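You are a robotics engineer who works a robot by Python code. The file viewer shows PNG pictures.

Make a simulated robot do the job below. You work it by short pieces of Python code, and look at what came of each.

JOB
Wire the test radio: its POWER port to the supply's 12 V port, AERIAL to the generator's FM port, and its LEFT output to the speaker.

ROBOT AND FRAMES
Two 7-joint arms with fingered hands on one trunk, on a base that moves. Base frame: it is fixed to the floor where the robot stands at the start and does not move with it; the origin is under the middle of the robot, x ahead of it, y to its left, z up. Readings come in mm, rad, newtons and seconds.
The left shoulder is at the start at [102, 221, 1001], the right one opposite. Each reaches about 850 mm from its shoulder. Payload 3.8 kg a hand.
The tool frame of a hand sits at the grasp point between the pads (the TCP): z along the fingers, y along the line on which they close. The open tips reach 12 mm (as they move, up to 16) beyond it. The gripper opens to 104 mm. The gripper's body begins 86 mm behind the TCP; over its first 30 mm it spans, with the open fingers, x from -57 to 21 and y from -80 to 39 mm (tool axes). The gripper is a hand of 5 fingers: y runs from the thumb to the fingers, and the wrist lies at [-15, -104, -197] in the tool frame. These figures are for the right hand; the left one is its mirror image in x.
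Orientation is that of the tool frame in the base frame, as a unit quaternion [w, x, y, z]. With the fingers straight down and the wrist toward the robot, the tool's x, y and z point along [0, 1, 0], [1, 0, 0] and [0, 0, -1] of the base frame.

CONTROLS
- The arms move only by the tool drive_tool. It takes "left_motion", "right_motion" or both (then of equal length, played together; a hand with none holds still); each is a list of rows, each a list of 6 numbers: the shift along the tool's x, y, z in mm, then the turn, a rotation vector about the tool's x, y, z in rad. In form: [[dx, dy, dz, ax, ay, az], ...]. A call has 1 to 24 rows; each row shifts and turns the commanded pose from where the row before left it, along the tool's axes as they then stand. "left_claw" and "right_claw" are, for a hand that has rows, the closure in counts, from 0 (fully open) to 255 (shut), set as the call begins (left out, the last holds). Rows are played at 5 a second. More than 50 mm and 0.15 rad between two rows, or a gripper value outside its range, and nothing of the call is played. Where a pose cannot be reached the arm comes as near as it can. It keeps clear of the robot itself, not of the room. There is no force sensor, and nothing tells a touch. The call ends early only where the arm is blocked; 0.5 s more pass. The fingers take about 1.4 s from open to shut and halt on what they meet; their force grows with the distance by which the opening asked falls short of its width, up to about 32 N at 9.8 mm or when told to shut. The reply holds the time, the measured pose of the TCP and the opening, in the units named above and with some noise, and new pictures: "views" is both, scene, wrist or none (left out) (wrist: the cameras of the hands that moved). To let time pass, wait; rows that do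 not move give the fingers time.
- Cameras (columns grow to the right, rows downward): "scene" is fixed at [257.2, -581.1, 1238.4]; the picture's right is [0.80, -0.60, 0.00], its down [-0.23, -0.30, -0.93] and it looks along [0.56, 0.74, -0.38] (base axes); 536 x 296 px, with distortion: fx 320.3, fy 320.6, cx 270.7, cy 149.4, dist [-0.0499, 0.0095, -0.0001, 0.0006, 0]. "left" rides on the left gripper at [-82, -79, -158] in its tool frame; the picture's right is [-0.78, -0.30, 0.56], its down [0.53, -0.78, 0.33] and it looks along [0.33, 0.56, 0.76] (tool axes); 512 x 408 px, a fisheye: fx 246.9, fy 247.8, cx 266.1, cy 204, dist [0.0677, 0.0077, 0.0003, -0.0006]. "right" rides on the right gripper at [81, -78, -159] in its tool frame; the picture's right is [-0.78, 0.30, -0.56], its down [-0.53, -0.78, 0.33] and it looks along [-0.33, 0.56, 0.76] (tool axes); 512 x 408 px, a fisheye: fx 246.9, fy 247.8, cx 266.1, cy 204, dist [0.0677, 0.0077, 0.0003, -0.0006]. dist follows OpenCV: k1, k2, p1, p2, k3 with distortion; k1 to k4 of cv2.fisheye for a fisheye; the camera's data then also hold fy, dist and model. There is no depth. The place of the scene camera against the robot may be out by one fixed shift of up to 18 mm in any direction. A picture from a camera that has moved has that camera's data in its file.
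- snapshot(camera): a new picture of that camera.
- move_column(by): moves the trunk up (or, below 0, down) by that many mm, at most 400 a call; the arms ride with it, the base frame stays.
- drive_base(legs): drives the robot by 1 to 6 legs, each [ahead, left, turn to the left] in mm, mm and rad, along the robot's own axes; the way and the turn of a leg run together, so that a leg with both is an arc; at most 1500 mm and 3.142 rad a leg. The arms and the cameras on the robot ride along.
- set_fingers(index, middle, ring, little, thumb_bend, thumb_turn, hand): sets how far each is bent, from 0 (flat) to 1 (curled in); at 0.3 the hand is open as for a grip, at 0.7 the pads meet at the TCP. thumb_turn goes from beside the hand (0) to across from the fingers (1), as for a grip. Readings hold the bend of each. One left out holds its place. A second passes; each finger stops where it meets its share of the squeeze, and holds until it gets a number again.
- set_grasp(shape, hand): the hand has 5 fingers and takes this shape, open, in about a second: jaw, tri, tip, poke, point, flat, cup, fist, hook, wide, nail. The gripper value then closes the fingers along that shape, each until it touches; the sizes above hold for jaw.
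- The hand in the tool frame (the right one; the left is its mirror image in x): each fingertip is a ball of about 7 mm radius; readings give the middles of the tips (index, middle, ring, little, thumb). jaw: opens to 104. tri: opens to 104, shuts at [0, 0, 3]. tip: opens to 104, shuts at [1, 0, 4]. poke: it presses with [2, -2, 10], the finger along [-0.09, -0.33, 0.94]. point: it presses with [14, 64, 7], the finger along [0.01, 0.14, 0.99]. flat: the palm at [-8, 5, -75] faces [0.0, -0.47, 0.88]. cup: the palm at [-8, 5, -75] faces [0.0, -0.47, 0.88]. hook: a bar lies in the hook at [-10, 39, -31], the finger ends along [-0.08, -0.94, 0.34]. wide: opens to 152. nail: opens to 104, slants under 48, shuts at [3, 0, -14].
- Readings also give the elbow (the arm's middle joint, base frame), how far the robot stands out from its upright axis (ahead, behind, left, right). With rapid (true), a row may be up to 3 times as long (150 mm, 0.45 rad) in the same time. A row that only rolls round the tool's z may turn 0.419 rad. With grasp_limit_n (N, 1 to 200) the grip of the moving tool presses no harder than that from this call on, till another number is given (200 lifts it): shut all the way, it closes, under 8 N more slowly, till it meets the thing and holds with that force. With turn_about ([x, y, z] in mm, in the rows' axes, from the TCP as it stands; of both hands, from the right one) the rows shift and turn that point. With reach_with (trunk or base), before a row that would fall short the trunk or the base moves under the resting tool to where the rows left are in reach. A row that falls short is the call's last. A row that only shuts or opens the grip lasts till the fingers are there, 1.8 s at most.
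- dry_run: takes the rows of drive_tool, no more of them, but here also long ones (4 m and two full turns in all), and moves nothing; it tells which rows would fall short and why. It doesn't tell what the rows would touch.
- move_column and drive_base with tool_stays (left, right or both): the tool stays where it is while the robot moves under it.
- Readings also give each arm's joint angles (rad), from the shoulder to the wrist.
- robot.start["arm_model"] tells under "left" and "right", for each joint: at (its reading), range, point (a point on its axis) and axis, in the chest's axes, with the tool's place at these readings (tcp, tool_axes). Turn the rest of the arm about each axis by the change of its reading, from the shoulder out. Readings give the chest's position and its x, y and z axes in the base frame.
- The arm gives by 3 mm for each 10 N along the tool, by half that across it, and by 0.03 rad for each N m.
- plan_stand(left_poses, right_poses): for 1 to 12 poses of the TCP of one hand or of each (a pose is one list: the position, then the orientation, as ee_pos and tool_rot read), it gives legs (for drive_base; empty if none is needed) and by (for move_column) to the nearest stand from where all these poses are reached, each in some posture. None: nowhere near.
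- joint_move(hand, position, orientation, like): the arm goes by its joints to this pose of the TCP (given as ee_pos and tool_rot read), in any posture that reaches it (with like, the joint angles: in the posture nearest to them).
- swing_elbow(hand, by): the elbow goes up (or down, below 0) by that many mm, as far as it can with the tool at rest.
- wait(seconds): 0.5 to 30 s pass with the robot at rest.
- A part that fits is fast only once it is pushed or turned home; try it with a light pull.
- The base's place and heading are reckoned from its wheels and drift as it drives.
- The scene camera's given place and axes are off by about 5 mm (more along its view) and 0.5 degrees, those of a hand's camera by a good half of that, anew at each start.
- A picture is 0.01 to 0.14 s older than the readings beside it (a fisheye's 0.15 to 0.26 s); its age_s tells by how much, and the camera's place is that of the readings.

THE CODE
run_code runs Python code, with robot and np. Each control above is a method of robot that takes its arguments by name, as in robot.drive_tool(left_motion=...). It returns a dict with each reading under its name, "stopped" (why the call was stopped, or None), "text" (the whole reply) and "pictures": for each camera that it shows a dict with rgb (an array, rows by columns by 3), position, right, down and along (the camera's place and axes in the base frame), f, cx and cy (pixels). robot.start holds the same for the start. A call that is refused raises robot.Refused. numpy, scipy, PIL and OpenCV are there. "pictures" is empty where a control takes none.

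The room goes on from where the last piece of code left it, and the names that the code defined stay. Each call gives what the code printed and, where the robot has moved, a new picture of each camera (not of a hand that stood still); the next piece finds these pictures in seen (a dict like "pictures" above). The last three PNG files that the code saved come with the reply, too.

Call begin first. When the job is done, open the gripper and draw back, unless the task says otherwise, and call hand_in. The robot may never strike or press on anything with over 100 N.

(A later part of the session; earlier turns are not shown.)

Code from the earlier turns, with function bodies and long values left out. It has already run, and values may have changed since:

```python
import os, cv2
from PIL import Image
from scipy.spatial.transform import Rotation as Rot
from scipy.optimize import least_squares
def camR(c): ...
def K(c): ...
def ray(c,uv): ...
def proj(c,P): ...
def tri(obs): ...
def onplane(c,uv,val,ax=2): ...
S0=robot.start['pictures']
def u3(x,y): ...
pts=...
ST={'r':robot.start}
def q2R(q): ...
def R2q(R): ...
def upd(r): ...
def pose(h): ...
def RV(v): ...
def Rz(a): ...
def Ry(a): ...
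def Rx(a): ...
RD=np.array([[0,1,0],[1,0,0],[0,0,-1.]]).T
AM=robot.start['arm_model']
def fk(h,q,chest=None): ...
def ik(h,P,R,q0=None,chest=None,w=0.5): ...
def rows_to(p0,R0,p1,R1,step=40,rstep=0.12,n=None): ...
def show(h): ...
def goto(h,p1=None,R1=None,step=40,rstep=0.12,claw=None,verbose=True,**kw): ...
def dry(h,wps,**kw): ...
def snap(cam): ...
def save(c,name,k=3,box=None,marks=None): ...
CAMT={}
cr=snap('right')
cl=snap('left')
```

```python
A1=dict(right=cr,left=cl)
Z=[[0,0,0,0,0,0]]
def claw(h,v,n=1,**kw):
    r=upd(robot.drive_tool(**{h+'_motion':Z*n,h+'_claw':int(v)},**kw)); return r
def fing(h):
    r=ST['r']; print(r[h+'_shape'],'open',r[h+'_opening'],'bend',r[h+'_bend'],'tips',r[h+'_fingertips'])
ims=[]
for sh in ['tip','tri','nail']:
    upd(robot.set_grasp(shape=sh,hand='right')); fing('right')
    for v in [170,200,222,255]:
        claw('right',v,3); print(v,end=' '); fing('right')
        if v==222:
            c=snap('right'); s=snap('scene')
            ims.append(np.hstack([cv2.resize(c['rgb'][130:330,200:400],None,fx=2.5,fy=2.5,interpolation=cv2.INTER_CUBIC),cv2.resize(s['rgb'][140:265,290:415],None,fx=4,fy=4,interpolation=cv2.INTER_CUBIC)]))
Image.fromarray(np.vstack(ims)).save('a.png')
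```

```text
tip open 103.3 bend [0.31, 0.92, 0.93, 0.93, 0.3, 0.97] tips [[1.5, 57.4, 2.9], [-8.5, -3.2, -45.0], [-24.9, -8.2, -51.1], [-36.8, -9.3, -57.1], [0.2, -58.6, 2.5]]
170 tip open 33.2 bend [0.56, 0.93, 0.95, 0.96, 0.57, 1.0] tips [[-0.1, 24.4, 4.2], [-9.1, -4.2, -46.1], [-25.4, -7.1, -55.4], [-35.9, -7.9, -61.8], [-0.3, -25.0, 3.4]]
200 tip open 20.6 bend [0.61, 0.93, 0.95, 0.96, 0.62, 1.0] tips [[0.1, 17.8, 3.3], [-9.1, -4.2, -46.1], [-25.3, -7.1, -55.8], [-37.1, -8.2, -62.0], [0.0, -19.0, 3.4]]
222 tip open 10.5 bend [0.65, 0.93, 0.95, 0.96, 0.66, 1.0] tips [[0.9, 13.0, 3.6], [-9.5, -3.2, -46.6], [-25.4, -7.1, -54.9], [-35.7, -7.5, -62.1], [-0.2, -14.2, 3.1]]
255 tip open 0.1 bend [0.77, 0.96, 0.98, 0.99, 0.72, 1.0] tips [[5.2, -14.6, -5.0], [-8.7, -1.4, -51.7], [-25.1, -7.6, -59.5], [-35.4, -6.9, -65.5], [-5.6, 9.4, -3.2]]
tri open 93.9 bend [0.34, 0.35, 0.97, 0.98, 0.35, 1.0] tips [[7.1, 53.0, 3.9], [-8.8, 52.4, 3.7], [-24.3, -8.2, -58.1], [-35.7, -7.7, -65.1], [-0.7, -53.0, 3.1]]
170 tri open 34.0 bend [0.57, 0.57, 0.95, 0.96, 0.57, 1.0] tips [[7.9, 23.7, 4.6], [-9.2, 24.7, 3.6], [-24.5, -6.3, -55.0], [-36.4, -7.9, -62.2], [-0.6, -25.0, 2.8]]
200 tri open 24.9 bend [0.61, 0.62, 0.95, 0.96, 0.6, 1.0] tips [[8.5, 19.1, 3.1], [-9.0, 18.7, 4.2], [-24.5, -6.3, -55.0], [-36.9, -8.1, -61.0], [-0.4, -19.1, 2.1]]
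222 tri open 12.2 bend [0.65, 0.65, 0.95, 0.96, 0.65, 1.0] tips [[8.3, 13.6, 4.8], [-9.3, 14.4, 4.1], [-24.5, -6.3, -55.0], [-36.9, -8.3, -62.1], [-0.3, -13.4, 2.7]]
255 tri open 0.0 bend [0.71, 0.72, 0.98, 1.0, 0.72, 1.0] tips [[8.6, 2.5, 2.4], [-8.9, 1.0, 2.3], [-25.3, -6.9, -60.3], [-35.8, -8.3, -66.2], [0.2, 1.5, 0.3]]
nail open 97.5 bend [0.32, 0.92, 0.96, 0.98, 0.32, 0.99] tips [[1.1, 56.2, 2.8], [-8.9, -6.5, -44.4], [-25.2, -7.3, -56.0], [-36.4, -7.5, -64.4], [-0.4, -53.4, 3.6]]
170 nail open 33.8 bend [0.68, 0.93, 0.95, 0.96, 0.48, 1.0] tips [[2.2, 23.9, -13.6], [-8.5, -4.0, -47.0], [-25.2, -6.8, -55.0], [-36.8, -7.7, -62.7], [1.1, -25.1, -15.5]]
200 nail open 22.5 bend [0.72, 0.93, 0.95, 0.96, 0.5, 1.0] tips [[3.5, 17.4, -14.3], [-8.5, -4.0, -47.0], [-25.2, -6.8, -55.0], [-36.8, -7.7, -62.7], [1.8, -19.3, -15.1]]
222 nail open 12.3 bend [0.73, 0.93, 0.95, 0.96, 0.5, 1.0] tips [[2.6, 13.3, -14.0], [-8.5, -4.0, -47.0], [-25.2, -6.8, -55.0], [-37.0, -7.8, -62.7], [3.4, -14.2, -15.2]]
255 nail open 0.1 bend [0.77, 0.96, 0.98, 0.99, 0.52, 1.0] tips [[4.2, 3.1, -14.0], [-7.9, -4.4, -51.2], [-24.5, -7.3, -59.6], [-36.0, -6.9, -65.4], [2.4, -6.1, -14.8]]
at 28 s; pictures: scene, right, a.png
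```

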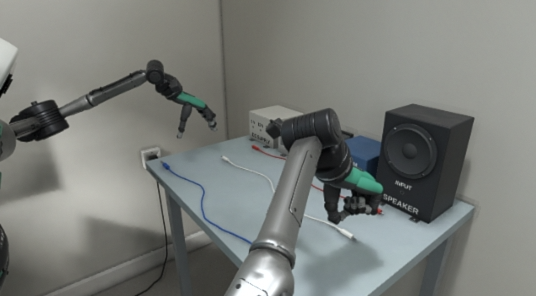

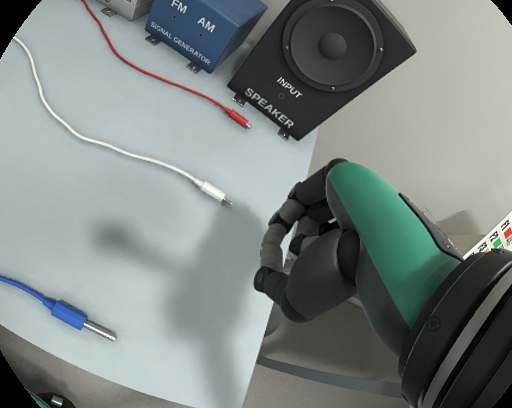

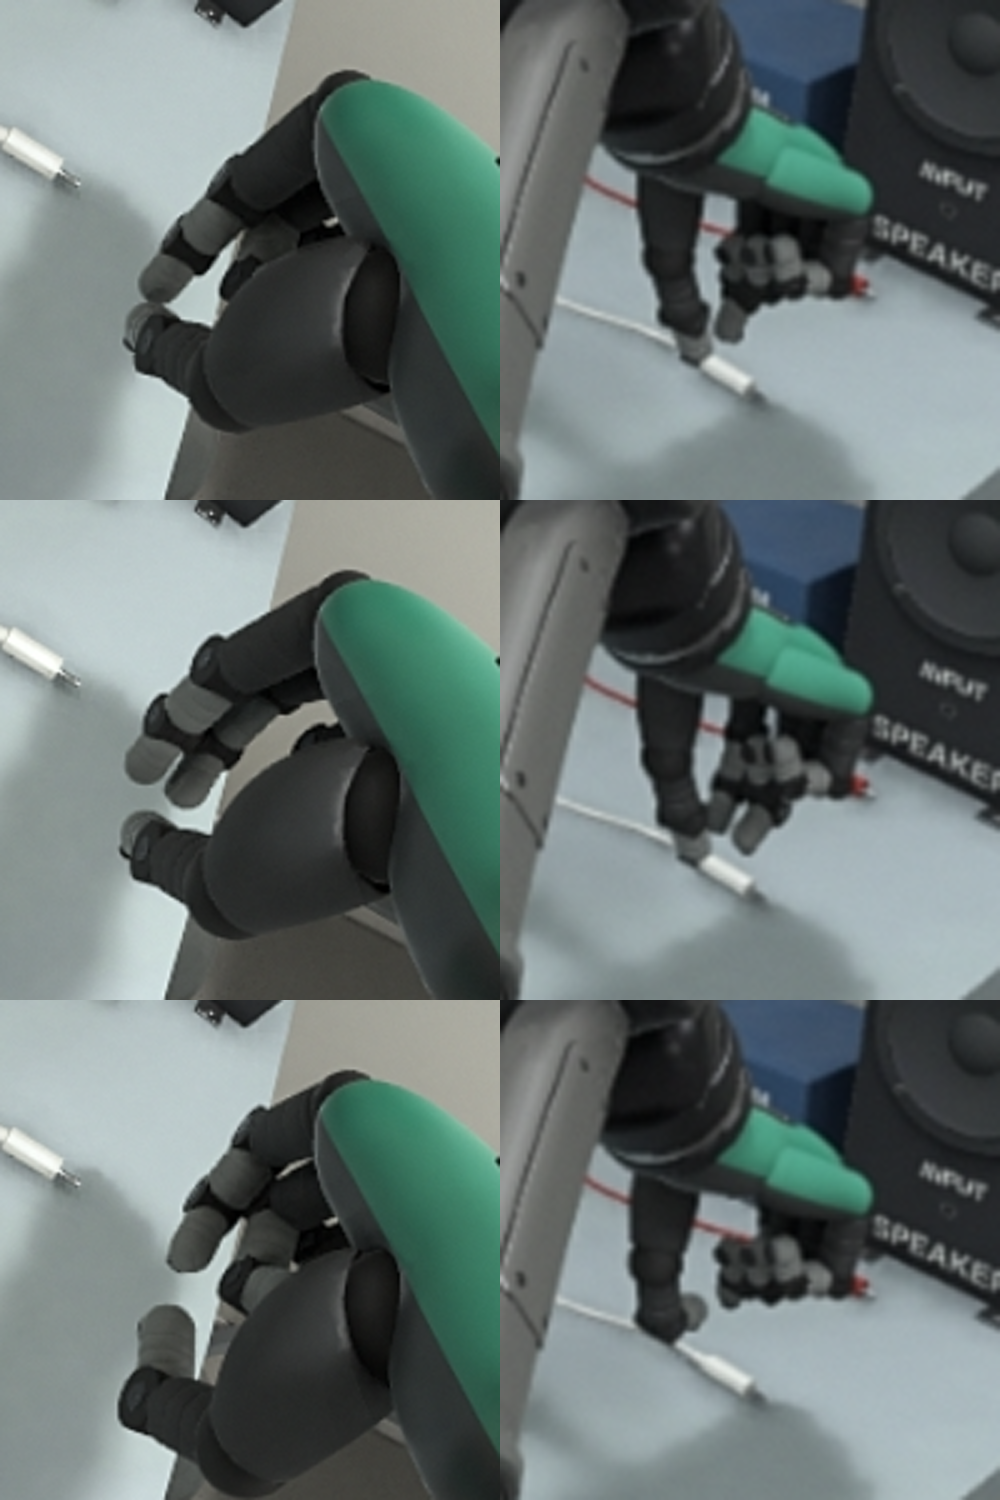

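```python
upd(robot.set_grasp(shape='tri',hand='right')); claw('right',190,2)
upd(robot.set_grasp(shape='tri',hand='left')); claw('left',190,2)
for n,(k,uv,z) in {'base L wheel':('left',(1325,1075),100),'base front':('left',(1500,925),250),'base R wheel':('right',(445,1160),100),'base front r':('right',(250,1010),250),'base Lwheel r':('right',(35,945),100),
  'leg L foot':('right',(172,680),0),'leg L foot l':('left',(1160,850),0),'leg R foot':('right',(547,885),0),'leg R foot l':('left',(1505,615),0),'wall corner':('left',(810,735),0),'wall left':('left',(985,1220),0),'other table foot':('right',(1075,1078),0)}.items():
    print(n,onplane(S0[k],u3(*uv),z))
print(ST['r']['stands out'])
def RA(h,roll=0,yaw=0):
    # plug axis along base +x (yawed); roll>0 brings the hand to its own outer side
    if h=='right': return Rz(yaw)@Rx(roll)@Rz(-90)@RD
    return Rz(yaw)@Rx(-roll)@Rz(90)@RD
print(RA('right',30))
for h,y in [('right',319),('right',190),('right',-238),('left',190),('left',319),('left',-45),('left',-238)]:
  for roll in [0,30,60]:
    r=robot.plan_stand(**{h+'_poses':[[870,y,853]+R2q(RA(h,roll))]})
    print(h,y,roll,r['text'][:200] if r else None)
```

```text
base L wheel [151.66 285.03 100.  ]
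base front [241.09  20.99 250.  ]
base R wheel [ 138.43 -307.55  100.  ]
base front r [244.93   7.05 250.  ]
base Lwheel r [150.44 293.75 100.  ]
leg L foot [550.61 353.64   0.  ]
leg L foot l [552.28 363.34   0.  ]
leg R foot [ 571.53 -308.84    0.  ]
leg R foot l [ 573.41 -305.34    0.  ]
wall corner [1067.79  880.44    0.  ]
wall left [ 95.04 881.74  -0.  ]
other table foot [  602.78 -1720.65     0.  ]
[720.0, 316.0, 535.0, 524.0]
[[ 1.    0.    0.  ]
 [ 0.   -0.87  0.5 ]
 [ 0.   -0.5  -0.87]]
right 319 0 legs: [[225.0, 375.0, 0.0], [0.0, 0.0, 0.524]]
by: 0.0
right 319 30 legs: [[225.0, 225.0, 0.0], [0.0, 0.0, 0.524]]
by: 0.0
right 319 60 legs: [[300.0, 150.0, 0.0], [0.0, 0.0, 0.262]]
by: 0.0
right 190 0 legs: [[225.0, 225.0, 0.0], [0.0, 0.0, 0.524]]
by: 0.0
right 190 30 legs: [[300.0, 150.0, 0.0], [0.0, 0.0, 0.262]]
by: 0.0
right 190 60 legs: [[300.0, 150.0, 0.0]]
by: 0.0
right -238 0 legs: [[300.0, 0.0, 0.0]]
by: 0.0
right -238 30 legs: [[300.0, 0.0, 0.0]]
by: 0.0
right -238 60 legs: [[300.0, 0.0, 0.0]]
by: 0.0
left 190 0 legs: [[300.0, 0.0, 0.0]]
by: 0.0
left 190 30 legs: [[300.0, 0.0, 0.0]]
by: 0.0
left 190 60 legs: [[300.0, 0.0, 0.0]]
by: 0.0
left 319 0 legs: [[300.0, 0.0, 0.0]]
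by: 0.0
left 319 30 legs: [[300.0, 0.0, 0.0]]
by: 0.0
left 319 60 legs: [[300.0, 75.0, 0.0]]
by: 0.0
left -45 0 legs: [[300.0, -75.0, 0.0], [0.0, 0.0, -0.262]]
by: 0.0
left -45 30 legs: [[300.0, -75.0, 0.0]]
by: 0.0
left -45 60 legs: [[300.0, 0.0, 0.0]]
by: 0.0
left -238 0 legs: [[225.0, -375.0, 0.0], [0.0, 0.0, -0.262]]
by: 0.0
left -238 30 legs: [[225.0, -300.0, 0.0], [0.0, 0.0, -0.262]]
by: 0.0
left -238 60 legs: [[225.0, -150.0, 0.0], [0.0, 0.0, -0.262]]
by: 0.0
at 36 s; pictures: scene, right, left
```

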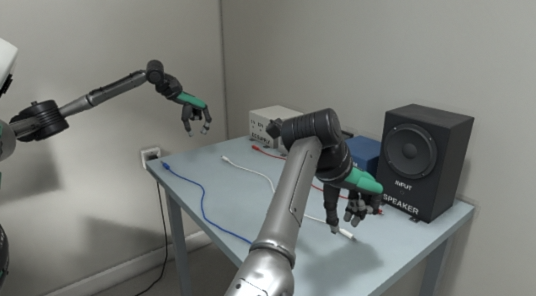

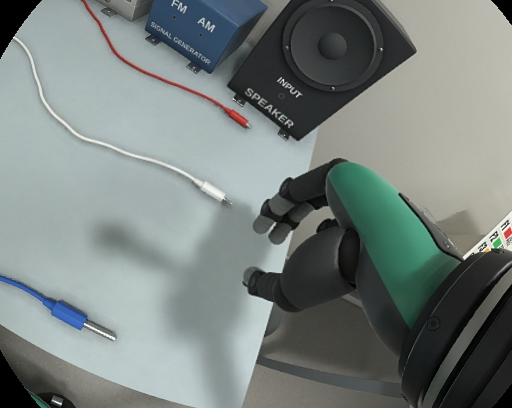

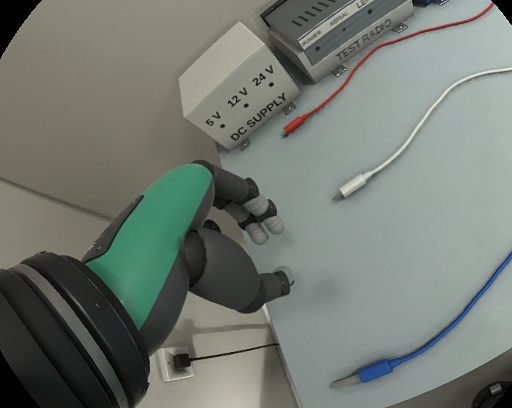

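```python
goto('right',[600,-230,960],RD)
goto('left',[600,340,960],RD)
r=upd(robot.drive_base(legs=[[60,150,0]])); print(r['text'])
r=upd(robot.drive_base(legs=[[190,0,0]],tool_stays='both')); print(r['text'])
```

```text
right err [-1.9  1.7  1.1] rot [ 0.08 -0.41  0.  ]
left err [ 0.  -1.9 -0.4] rot [-0.32  0.    0.08]
clock: 39.5
left_ee_pos: [657.4, 482.9, 961.8]
left_tool_rot: [0.001, 0.708, 0.706, -0.001]
left_opening: 25.0
left_shape: tri
left_bend: [0.6, 0.6, 0.95, 0.96, 0.61, 1.0]
left_fingertips: [[-8.8, 19.3, 3.7], [8.2, 20.0, 2.6], [25.6, -6.8, -55.9], [36.0, -7.7, -62.4], [0.1, -21.1, 3.9]]
left_joint angles: [1.721, 1.175, -0.895, 1.752, 1.271, -1.517, 0.485]
left_elbow: [297.2, 627.1, 996.9]
right_ee_pos: [657.7, -85.6, 959.1]
right_tool_rot: [0.001, 0.708, 0.706, 0.004]
right_opening: 24.6
right_shape: tri
right_bend: [0.59, 0.6, 0.95, 0.96, 0.61, 1.0]
right_fingertips: [[7.5, 20.1, 4.4], [-9.1, 20.6, 3.5], [-24.7, -7.2, -54.7], [-36.4, -8.2, -60.7], [-0.1, -20.7, 3.1]]
right_joint angles: [1.974, 1.018, -1.208, 1.845, -1.888, 1.515, -2.358]
right_elbow: [333.2, -307.9, 1025.9]
trunk travel left (down, up): [-100.0, 356.0]
robot x, y, heading: [61.4, 149.9, -0.004]
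stands out: [657.0, 375.0, 552.0, 531.0]
chest position: [122.8, 145.7, 1013.9]
chest axes: [[0.9464, -0.0022, -0.3231], [0.0031, 1.0, 0.0025], [0.3231, -0.0034, 0.9464]]
clock: 44.1
left_ee_pos: [658.3, 484.5, 960.5]
left_tool_rot: [0.001, 0.709, 0.705, -0.003]
left_opening: 25.0
left_shape: tri
left_bend: [0.6, 0.6, 0.95, 0.96, 0.61, 1.0]
left_fingertips: [[-8.8, 19.3, 3.7], [8.2, 20.0, 2.6], [25.6, -6.8, -55.9], [36.0, -7.7, -62.4], [0.1, -21.1, 3.9]]
left_joint angles: [1.758, 1.864, -0.867, 2.377, 1.676, -1.381, 0.583]
left_elbow: [289.8, 652.0, 1031.5]
right_ee_pos: [655.3, -84.2, 957.9]
right_tool_rot: [0.001, 0.708, 0.706, 0.003]
right_opening: 24.6
right_shape: tri
right_bend: [0.59, 0.6, 0.95, 0.96, 0.61, 1.0]
right_fingertips: [[7.5, 20.1, 4.4], [-9.1, 20.6, 3.5], [-24.7, -7.2, -54.7], [-36.4, -8.2, -60.7], [-0.1, -20.7, 3.1]]
right_joint angles: [1.986, 1.457, -1.012, 2.498, -1.606, 1.618, -2.119]
right_elbow: [401.9, -360.7, 1025.2]
trunk travel left (down, up): [-103.0, 354.0]
robot x, y, heading: [245.6, 146.1, -0.001]
stands out: [468.0, 361.0, 580.0, 576.0]
chest position: [311.2, 146.8, 1016.2]
chest axes: [[0.9473, -0.0038, -0.3203], [0.004, 1.0, 0.0], [0.3203, -0.0013, 0.9473]]
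at 44 s; pictures: scene, right, left
```

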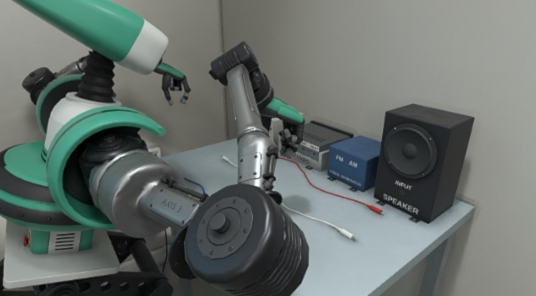

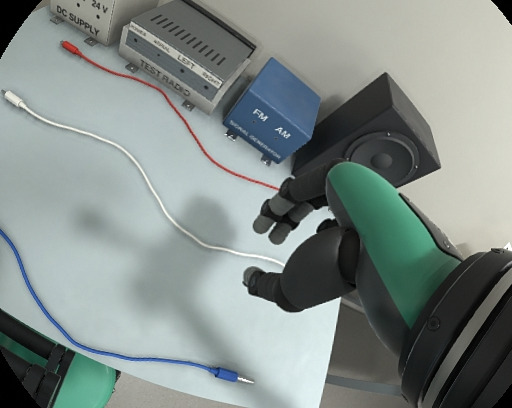

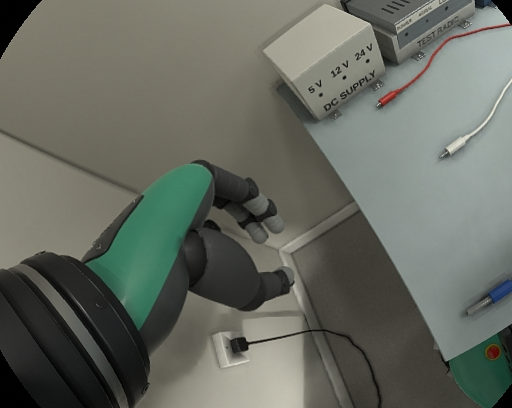

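```python
HS=np.array([[0,0,-3,20],[0,28,-28,22],[-30,10,-42,26],[3,-28,-30,18],[3,-35,-75,26],[-15,15,-80,38],[-15,-25,-115,45],[-15,-65,-145,48],[-15,-104,-197,48],[81,-78,-159,22],[45,-78,-159,15]],float)
def spheres(h,p,R,q=None):
    S=HS.copy()
    if h=='left': S[:,0]*=-1
    out=np.c_[p+S[:,:3]@R.T,S[:,3]]
    if q is not None:
        _,_,pp=fk(h,q); ex=[]
        for t in np.linspace(0,1,7): ex.append(np.r_[pp[3]*(1-t)+pp[5]*t,[60,42,38,38,38,38,48][int(round(t*6))]])
        out=np.vstack([out,ex])
    return out
BOX=[([500,-350,0],[1080,420,803]),([890,245,800],[1030,395,905]),([892,22,800],[1040,218,887]),([896,-135,800],[1036,-2,902]),([901,-318,800],[1035,-160,1037]),([1067,-3000,0],[2000,3000,3000]),([-2000,880,0],[2000,2000,3000])]
def envclear(S):
    m=1e9
    for lo,hi in BOX:
        d=np.linalg.norm(np.maximum(0,np.maximum(np.array(lo)-S[:,:3],S[:,:3]-np.array(hi))),axis=1)-S[:,3]; m=min(m,d.min())
    return m
def pairclear(A,B):
    return (np.linalg.norm(A[:,None,:3]-B[None,:,:3],axis=2)-A[:,None,3]-B[None,:,3]).min()
def other(h): return 'left' if h=='right' else 'right'
def cursph(h): return spheres(h,*pose(h),np.array(ST['r'][h+'_joint angles']))
def check(h,wps,n=10,verbose=True):
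    p0,R0=pose(h); q=np.array(ST['r'][h+'_joint angles']); O=cursph(other(h)); res=[]
    for p1,R1 in wps:
        p1=np.array(p1,float); rv=Rot.from_matrix(R0.T@R1).as_rotvec(); e=o=1e9; ee=0
        for t in np.linspace(0,1,n+1)[1:]:
            p=p0+(p1-p0)*t; R=R0@RV(rv*t); q,er=ik(h,p,R,q); S=spheres(h,p,R,q)
            e=min(e,envclear(S)); o=min(o,pairclear(S,O)); ee=max(ee,er)
        if verbose: print(h,'to',p1,'env %.0f other %.0f ikerr %.1f'%(e,o,ee),'q',q)
        res.append((e,o,ee,q)); p0,R0=p1,R1
    return res
CN={'right':np.array([81,-78,-159.]),'left':np.array([-82,-79,-158.])}
def fakecam(h,p,R):
    c=dict(S0[h]); Rc=R@CAMT[h][1]; c.update(position=p+R@CN[h],right=Rc[:,0],down=Rc[:,1],along=Rc[:,2]); return c
def findview(h,cpos,target,O=None,N=1500,marg=18,seed=0,Rref=None,qref=None):
    rng=np.random.default_rng(seed); cpos=np.array(cpos,float); target=np.array(target,float)
    d=target-cpos; d/=np.linalg.norm(d); c0=dict(S0[h]); c0.update(position=np.zeros(3),right=CAMT[h][1][:,0],down=CAMT[h][1][:,1],along=CAMT[h][1][:,2])
    if Rref is None: Rref=pose(h)[1]
    cand=[]
    for i in range(N):
        u=rng.uniform(60,400);v=rng.uniform(45,330)
        if (u>215 and v>125) or np.hypot(u-266,v-204)>230: continue
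        uu=u if h=='right' else 532-u-10
        dt=ray(c0,(uu,v))[1]
        R=Rot.align_vectors([d],[dt])[0].as_matrix(); R=RV(d*rng.uniform(-np.pi,np.pi))@R
        p=cpos-R@CN[h]; S=spheres(h,p,R); e=envclear(S)
        if e<marg: continue
        if O is not None and pairclear(S,O)<marg: continue
        cand.append((np.linalg.norm(Rot.from_matrix(Rref.T@R).as_rotvec())+0.002*np.hypot(u-266,v-204),p,R,(uu,v)))
    cand.sort(key=lambda x:x[0]); rg=np.array(AM[h]['range'])
    for s,p,R,uv in cand[:40]:
        q,er=ik(h,p,R,qref)
        S=spheres(h,p,R,q)
        if er<1 and np.minimum(q-rg[:,0],rg[:,1]-q).min()>0.08 and envclear(S)>=marg and (O is None or pairclear(S,O)>=marg):
            return p,R,dict(score=round(s,2),uv=np.round(uv),q=q,env=round(envclear(S)))
    return None
for cp in [(760,330,960),(770,330,930),(760,420,930),(780,380,900),(760,250,950)]:
    print(cp,findview('left',cp,(892,319,853),cursph('right')))
```

```text
(760, 330, 960) (array([832.22, 453.69, 828.04]), array([[-0.16,  0.99,  0.04],
       [ 0.97,  0.14,  0.21],
       [ 0.2 ,  0.08, -0.98]]), {'score': np.float64(0.63), 'uv': array([371.,  64.]), 'q': array([ 1.59,  1.21, -1.2 ,  2.06,  0.82, -1.43,  0.92]), 'env': 23})
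(770, 330, 930) (array([881.24, 452.92, 827.81]), array([[-0.23,  0.9 ,  0.37],
       [ 0.97,  0.17,  0.19],
       [ 0.11,  0.41, -0.91]]), {'score': np.float64(0.85), 'uv': array([412., 114.]), 'q': array([ 1.43,  1.23, -1.17,  2.08,  0.41, -1.2 ,  1.18]), 'env': 22})
(760, 420, 930) (array([861.2 , 465.57, 769.97]), array([[-0.02,  0.99,  0.16],
       [ 0.97,  0.06, -0.25],
       [-0.25,  0.15, -0.96]]), {'score': np.float64(0.73), 'uv': array([418.,  59.]), 'q': array([ 1.36,  1.39, -1.17,  1.89,  1.12, -0.69,  0.79]), 'env': 26})
(780, 380, 900) (array([925.99, 462.79, 801.19]), array([[ 0.06,  0.89,  0.45],
       [ 0.99, -0.09,  0.06],
       [ 0.09,  0.44, -0.89]]), {'score': np.float64(0.9), 'uv': array([412.,  60.]), 'q': array([ 1.3 ,  1.24, -1.08,  1.87,  0.52, -0.7 ,  0.9 ]), 'env': 23})
(760, 250, 950) (array([811.88, 403.19, 841.51]), array([[-0.13,  0.99, -0.1 ],
       [ 0.89,  0.16,  0.43],
       [ 0.44, -0.03, -0.9 ]]), {'score': np.float64(0.72), 'uv': array([286.,  92.]), 'q': array([ 1.78,  0.95, -1.36,  2.02,  0.8 , -1.8 ,  0.93]), 'env': 21})
at 44 s; pictures: none, as the robot has not moved
```

```python
def snapn(cam,n=3):
    cs=[snap(cam) for i in range(n)]
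    c=dict(cs[-1]); c['rgb']=np.clip(np.mean([x['rgb'].astype(float) for x in cs],0)+.5,0,255).astype(np.uint8)
    for k in ['position','right','down','along']: c[k]=np.mean([x[k] for x in cs],0)
    c['psd']=np.std([x['position'] for x in cs],0)
    if cam!='scene': c['tool']=pose(cam); c['tips']=np.array(ST['r'][cam+'_fingertips'])
    return c
def rect(c,O,U,V,w,h,s=8,grid=10,lab=None):
    O=np.array(O,float);U=np.array(U,float);V=np.array(V,float)
    a=(np.arange(int(w*s))+.5)/s-w/2; b=(np.arange(int(h*s))+.5)/s-h/2
    P=O+a[None,:,None]*U+b[:,None,None]*V
    uv=proj(c,P).astype(np.float32)
    im=cv2.remap(c['rgb'],uv[...,0],uv[...,1],cv2.INTER_CUBIC)
    if grid:
        for i in np.arange(-(w//2//grid)*grid,w/2,grid):
            x=int((i+w/2)*s); cv2.line(im,(x,0),(x,8),(255,255,0),1); cv2.putText(im,'%d'%i,(x-8,20),0,0.4,(255,255,0),1)
            for j in np.arange(-(h//2//grid)*grid,h/2,grid):
                y=int((j+h/2)*s); cv2.circle(im,(x,y),2 if (i==0 and j==0) else 1,(0,255,0),-1)
        for j in np.arange(-(h//2//grid)*grid,h/2,grid):
            y=int((j+h/2)*s); cv2.putText(im,'%d'%j,(2,y+4),0,0.4,(255,255,0),1)
    if lab: cv2.putText(im,lab,(30,im.shape[0]-8),0,0.5,(255,0,255),1)
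    return im
def panel(c,x,y,z,w,h,s=8,**k): return rect(c,(x,y,z),(0,-1,0),(0,0,-1),w,h,s,**k)
def top(c,x,y,z,w,h,s=8,**k): return rect(c,(x,y,z),(0,-1,0),(-1,0,0),w,h,s,**k)
def sv(im,n='a'): Image.fromarray(im).save(n+'.png')
def move(h,wps,me=12,**kw):
    res=check(h,wps)
    if min(r[0] for r in res)<me or min(r[1] for r in res)<me or max(r[2] for r in res)>3: print('NOT MOVED'); return False
    for p,R in wps:
        r=goto(h,p,R,**kw)
        if r['stopped']: return False
    return True
VL=[]
for cp,tg in [((760,330,975),(892,319,853)),((760,250,965),(892,250,853)),((760,160,965),(892,190,853))]:
    v=findview('left',cp,tg,cursph('right'),marg=25); print(v)
    p,R,_=v
    if not move('left',[(p+[0,0,40],R),(p,R)]): break
    robot.wait(seconds=0.5); c=snapn('left'); VL.append(c); print(c['psd'])
sv(np.vstack([panel(c,893,250,855,280,100,5) for c in VL]))
```

```text
(array([824.47, 454.6 , 839.92]), array([[-0.18,  0.98,  0.01],
       [ 0.96,  0.18,  0.2 ],
       [ 0.2 ,  0.05, -0.98]]), {'score': np.float64(0.65), 'uv': array([381.,  70.]), 'q': array([ 1.63,  1.21, -1.19,  2.06,  0.87, -1.49,  0.92]), 'env': 32})
left to [824.47 454.6  879.92] env 48 other 340 ikerr 0.0 q [ 1.62  1.18 -1.06  2.04  0.92 -1.58  0.86]
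left to [824.47 454.6  839.92] env 32 other 352 ikerr 0.0 q [ 1.55  1.2  -1.1   2.06  0.86 -1.5   0.91]
left err [-0.67  2.2  -0.42] rot [-0.02 -0.07  0.27]
left err [ 2.63 -0.5  -0.42] rot [ 0.07 -0.1  -0.15]
[0. 0. 0.]
(array([947.97, 298.08, 948.13]), array([[ 0.28,  0.62,  0.73],
       [ 0.79, -0.58,  0.19],
       [ 0.54,  0.53, -0.65]]), {'score': np.float64(1.39), 'uv': array([435., 247.]), 'q': array([ 1.59,  0.93, -1.15,  1.95,  0.37, -0.88,  0.49]), 'env': 25})
left to [947.97 298.08 988.13] env -8 other 287 ikerr 0.0 q [ 1.65  0.91 -1.11  1.93  0.48 -0.93  0.41]
left to [947.97 298.08 948.13] env 25 other 289 ikerr 0.0 q [ 1.57  0.92 -1.13  1.95  0.37 -0.88  0.48]
NOT MOVED
at 47 s; pictures: scene, left, a.png
```

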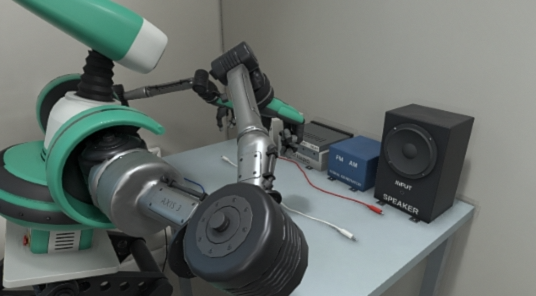

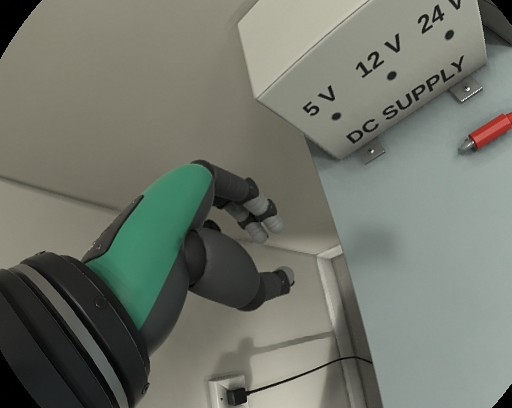

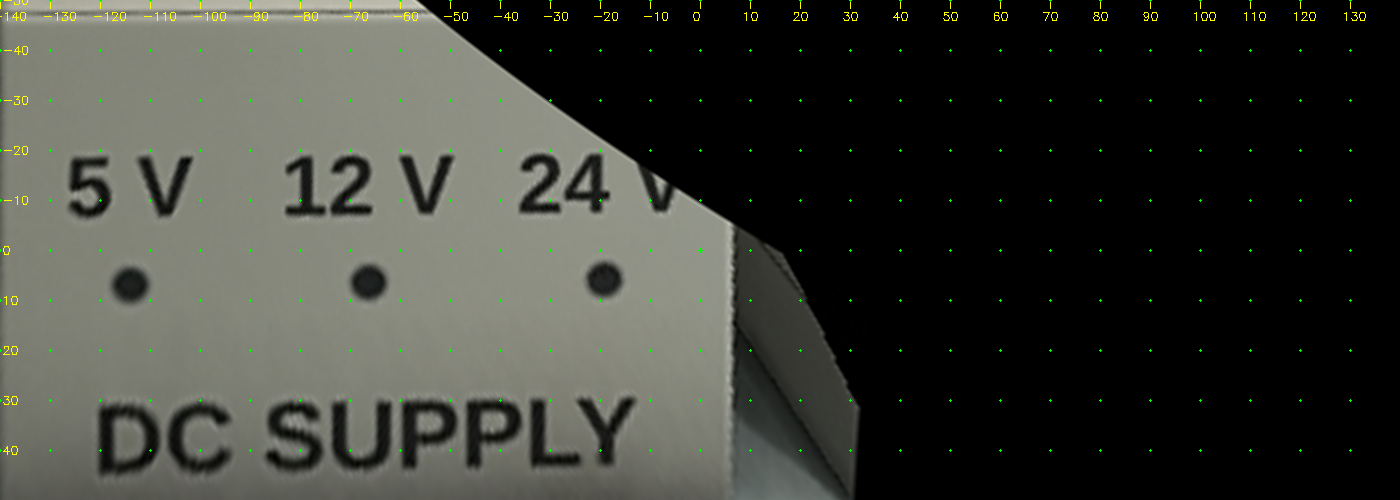

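```python
for i in range(6):
    r=upd(robot.wait(seconds=0.5)); p1=np.array(r['left_ee_pos']); r2=robot.snapshot(camera='left'); c=r2['pictures']['left']
    P,Rr,_=fk('left',r['left_joint angles'])
    print(r['clock'],r2.get('clock'),p1,r2.get('left_ee_pos'),r['left_tool_rot'],c['position'],c['along']*1000,P,c['rgb'].mean(),r['chest position'])
c2=snap('left'); c3=snap('left'); print(np.abs(c2['rgb'].astype(int)-c3['rgb']).mean(),np.abs(c2['rgb'].astype(int)-c['rgb']).mean())
print(r2['text'])
```

```text
47.3 None [827.2 454.2 839.7] None [-0.06, 0.638, 0.764, 0.082] [763.5 331.3 976.7] [ 497.   570.2 -654.2] [826.64 455.17 842.16] 105.830464282067 [309.0, 146.6, 1019.3]
47.8 None [827.3 454.2 839.7] None [-0.06, 0.638, 0.764, 0.082] [763.5 331.2 976.7] [ 497.   570.1 -654.2] [826.64 455.17 842.16] 110.547465405433 [309.0, 146.6, 1019.3]
48.3 None [827.3 454.2 839.7] None [-0.06, 0.638, 0.764, 0.082] [763.5 331.2 976.7] [ 497.   570.1 -654.3] [826.36 455.15 841.34] 106.16628689236111 [309.0, 146.6, 1019.3]
48.8 None [827.3 454.2 839.7] None [-0.06, 0.638, 0.764, 0.082] [763.5 331.2 976.7] [ 497.   570.1 -654.3] [826.64 455.17 842.16] 113.20156601051879 [309.0, 146.6, 1019.3]
49.3 None [827.3 454.2 839.7] None [-0.06, 0.638, 0.764, 0.082] [763.5 331.2 976.7] [ 497.   570.1 -654.3] [826.64 455.17 842.16] 119.66690442453023 [309.0, 146.6, 1019.3]
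49.8 None [827.3 454.2 839.7] None [-0.06, 0.638, 0.764, 0.082] [763.5 331.2 976.7] [ 497.   570.1 -654.2] [826.64 455.17 842.16] 108.17423502604167 [309.0, 146.6, 1019.3]
8.223747702205882 3.016306359783497
taken
at 50 s; pictures: scene
```

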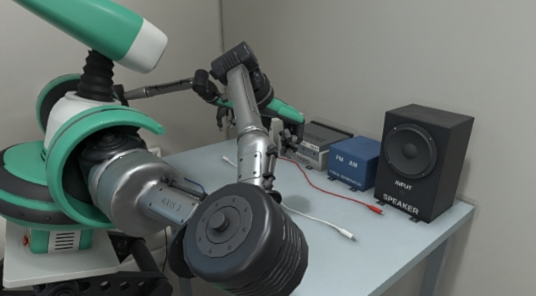

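```python
move('left',[([790,440,880],Ry(-12)@RD)])
for p,R in [([800,370,860],Ry(-15)@RD),([800,290,855],Ry(-25)@RD),([800,215,855],Ry(-25)@RD)]:
    if not move('left',[(p,R)]): break
    upd(robot.wait(seconds=0.5)); c=snapn('left'); VL.append(c)
sv(np.vstack([panel(c,893,200,855,380,80,4) for c in VL]))
save(VL[1],'b',8,(290,30,450,160))
```

```text
left to [790. 440. 880.] env 34 other 346 ikerr 0.0 q [ 1.45  1.52 -0.97  2.28  1.03 -1.1   0.87]
left err [-0.5  0.1  0.2] rot [0.07 0.23 0.09]
left to [800. 370. 860.] env 40 other 291 ikerr 0.0 q [ 1.4   1.29 -1.    2.33  0.77 -1.24  1.07]
left err [-1.  -1.8  1.7] rot [-0.16  0.05 -0.02]
left to [800. 290. 855.] env 35 other 230 ikerr 0.0 q [ 1.39  1.05 -1.13  2.4   0.37 -1.4   1.27]
left err [ 0.9 -1.1  0.4] rot [ 0.22 -0.42  0.13]
left to [800. 215. 855.] env 35 other 176 ikerr 0.0 q [ 1.46  0.75 -1.22  2.31  0.29 -1.6   1.31]
left err [-3.1  1.   1.4] rot [-0.19 -0.    0.12]
at 55 s; pictures: scene, left, a.png, b.png
```

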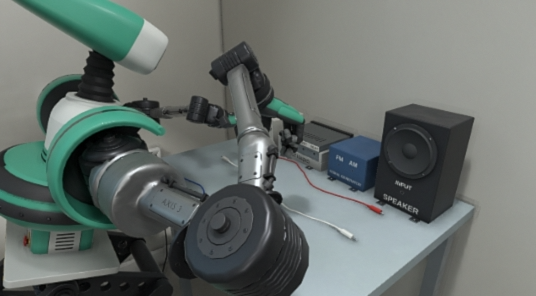

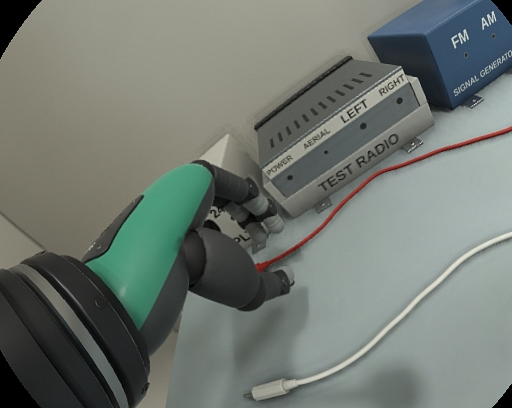

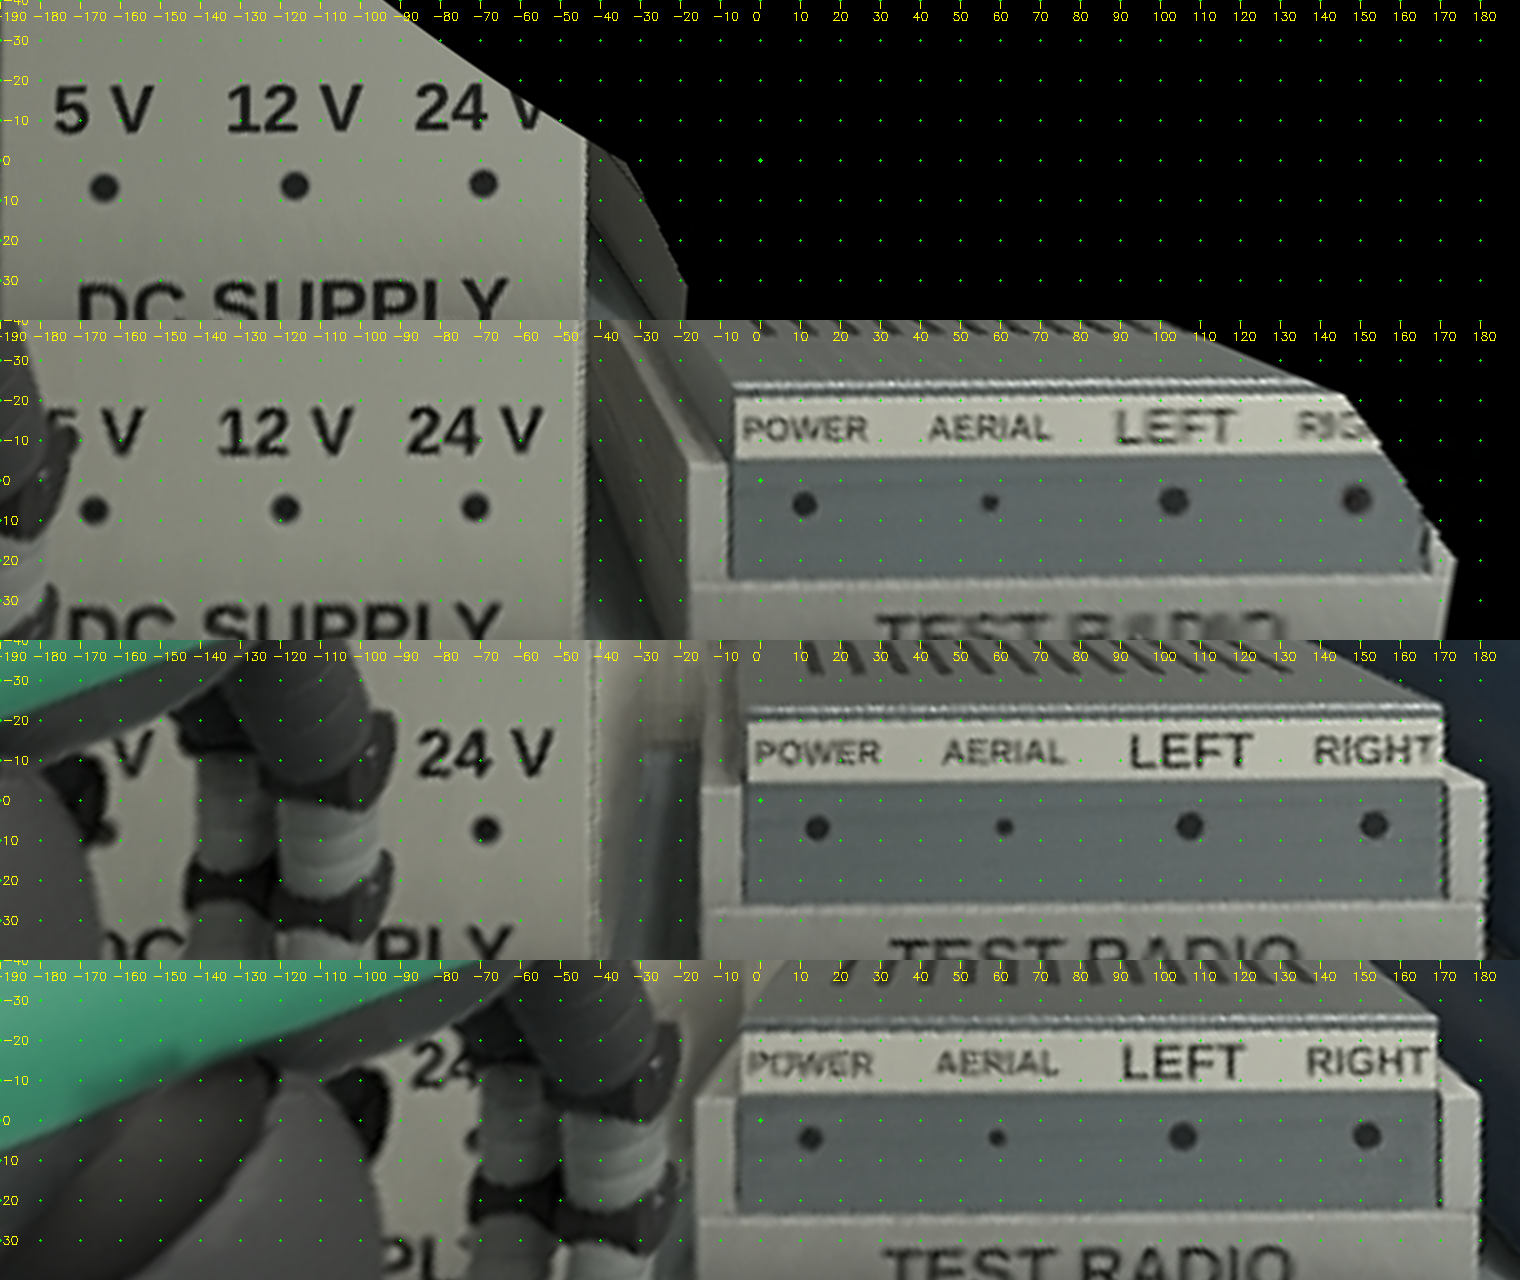

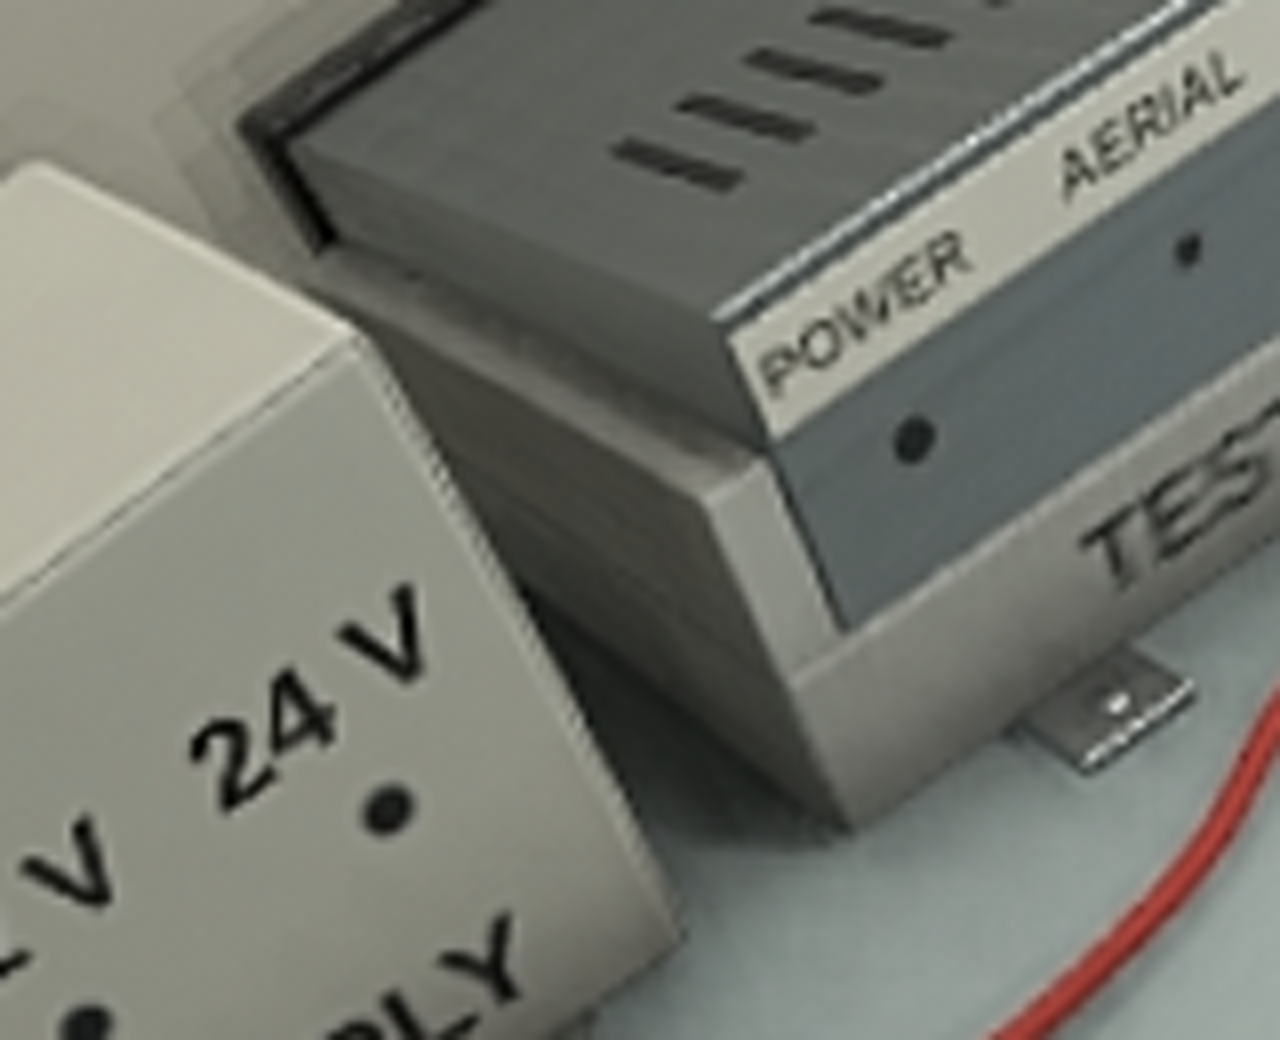

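```python
sv(np.vstack([np.hstack([top(VL[0],838,280,808,70,40,10),top(VL[1],838,280,808,70,40,10)]),np.hstack([top(VL[2],712,262,808,70,40,10),top(VL[3],712,262,808,70,40,10)]),np.hstack([top(A1['left'],545,330,808,70,40,10),top(A1['right'],550,-175,808,70,40,10)])]))
def crop(c,P,r=30,k=10):
    u,v=proj(c,P); M=np.array([[1/k,0,u-r],[0,1/k,v-r]]); return cv2.warpAffine(c['rgb'],M,(int(2*r*k),int(2*r*k)),flags=cv2.INTER_CUBIC|cv2.WARP_INVERSE_MAP)
sv(np.hstack([crop(VL[0],(838,283,808),35,7),crop(VL[1],(838,283,808),35,7),crop(VL[3],(712,262,808),35,7)]),'b')
```

```text
at 55 s; pictures: a.png, b.png
```

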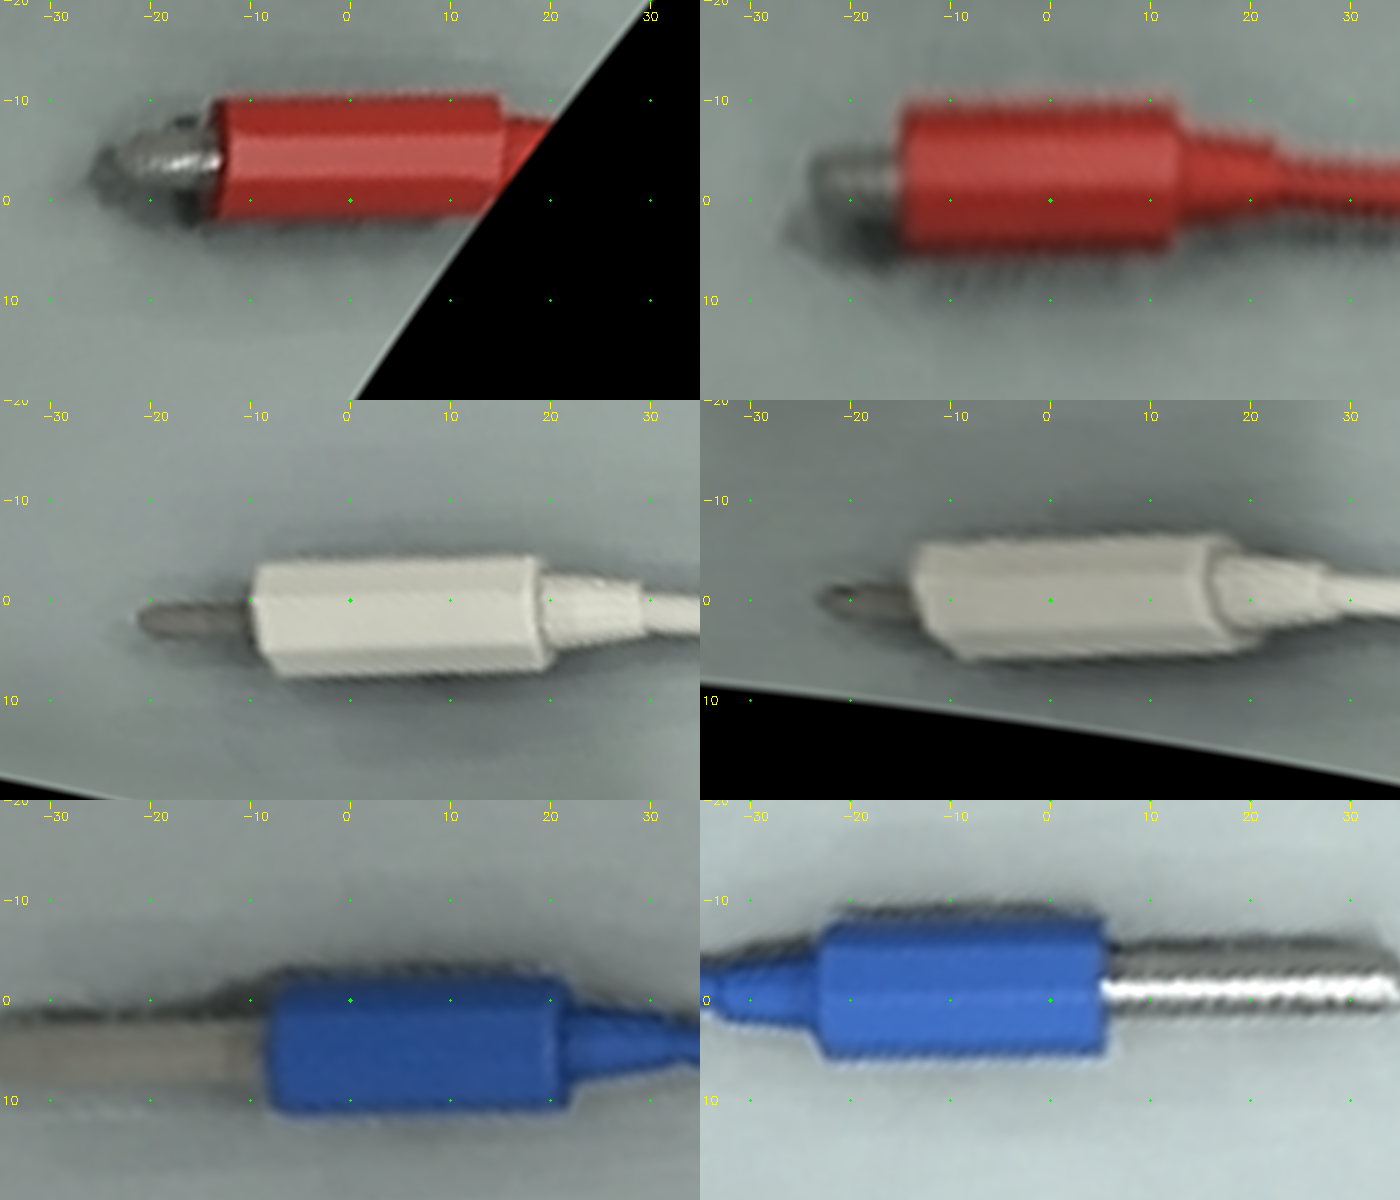

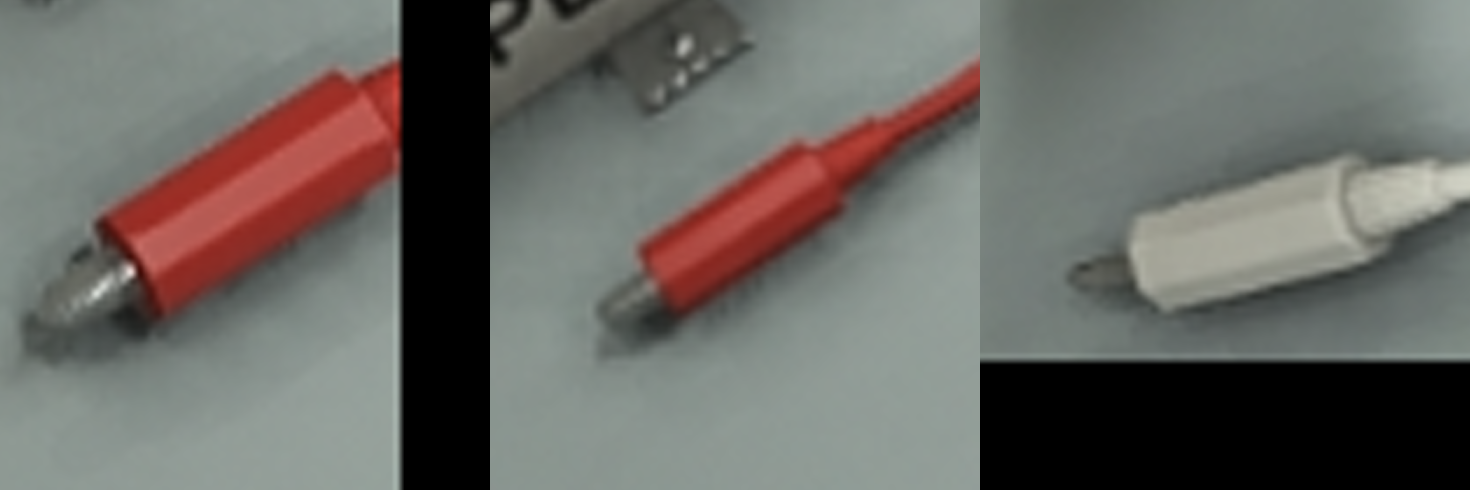

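```python
move('left',[([760,400,920],RD)])
ok=move('right',[([740,-40,930],Rz(-45)@RD),([760,60,890],RA('right',20))])
claw('right',222,2)
show('right')
v=findview('left',(778,330,960),(770,60,920),cursph('right'),marg=25); print(v)
```

```text
left to [760. 400. 920.] env 43 other 181 ikerr 0.0 q [ 1.55  1.28 -0.82  2.22  1.24 -1.54  0.84]
left err [ 0.5 -1.2 -1.2] rot [-0.08  0.41 -0.65]
right to [740. -40. 930.] env 110 other 210 ikerr 0.0 q [ 2.18  0.88 -1.48  2.16 -1.85  2.01 -1.23]
right to [760.  60. 890.] env 70 other 169 ikerr 0.0 q [ 2.12  0.55 -1.52  1.74 -1.47  1.97 -0.39]
right err [-0.2  0.1  1.2] rot [-0.11 -0.04  0.03]
right err [-0.3  0.4 -0.2] rot [-0.19 -0.07 -0.25]
right pos [760.1  60.2 889.4] x [ 1. -0.  0.] y [-0.   -0.94 -0.34] z [ 0.    0.34 -0.94] open 12.4 
   q [2.34, 0.531, -1.787, 1.745, -1.312, 1.799, -0.419] elbow [588.2, -198.5, 1115.4] t 61.4
(array([906.67, 184.85, 977.5 ]), array([[ 0.92, -0.1 ,  0.39],
       [ 0.28, -0.53, -0.8 ],
       [ 0.28,  0.84, -0.46]]), {'score': np.float64(2.14), 'uv': array([439., 143.]), 'q': array([ 1.84,  0.83, -1.56,  1.42,  0.21,  0.74,  1.08]), 'env': 39})
at 61 s; pictures: scene, right, left
```

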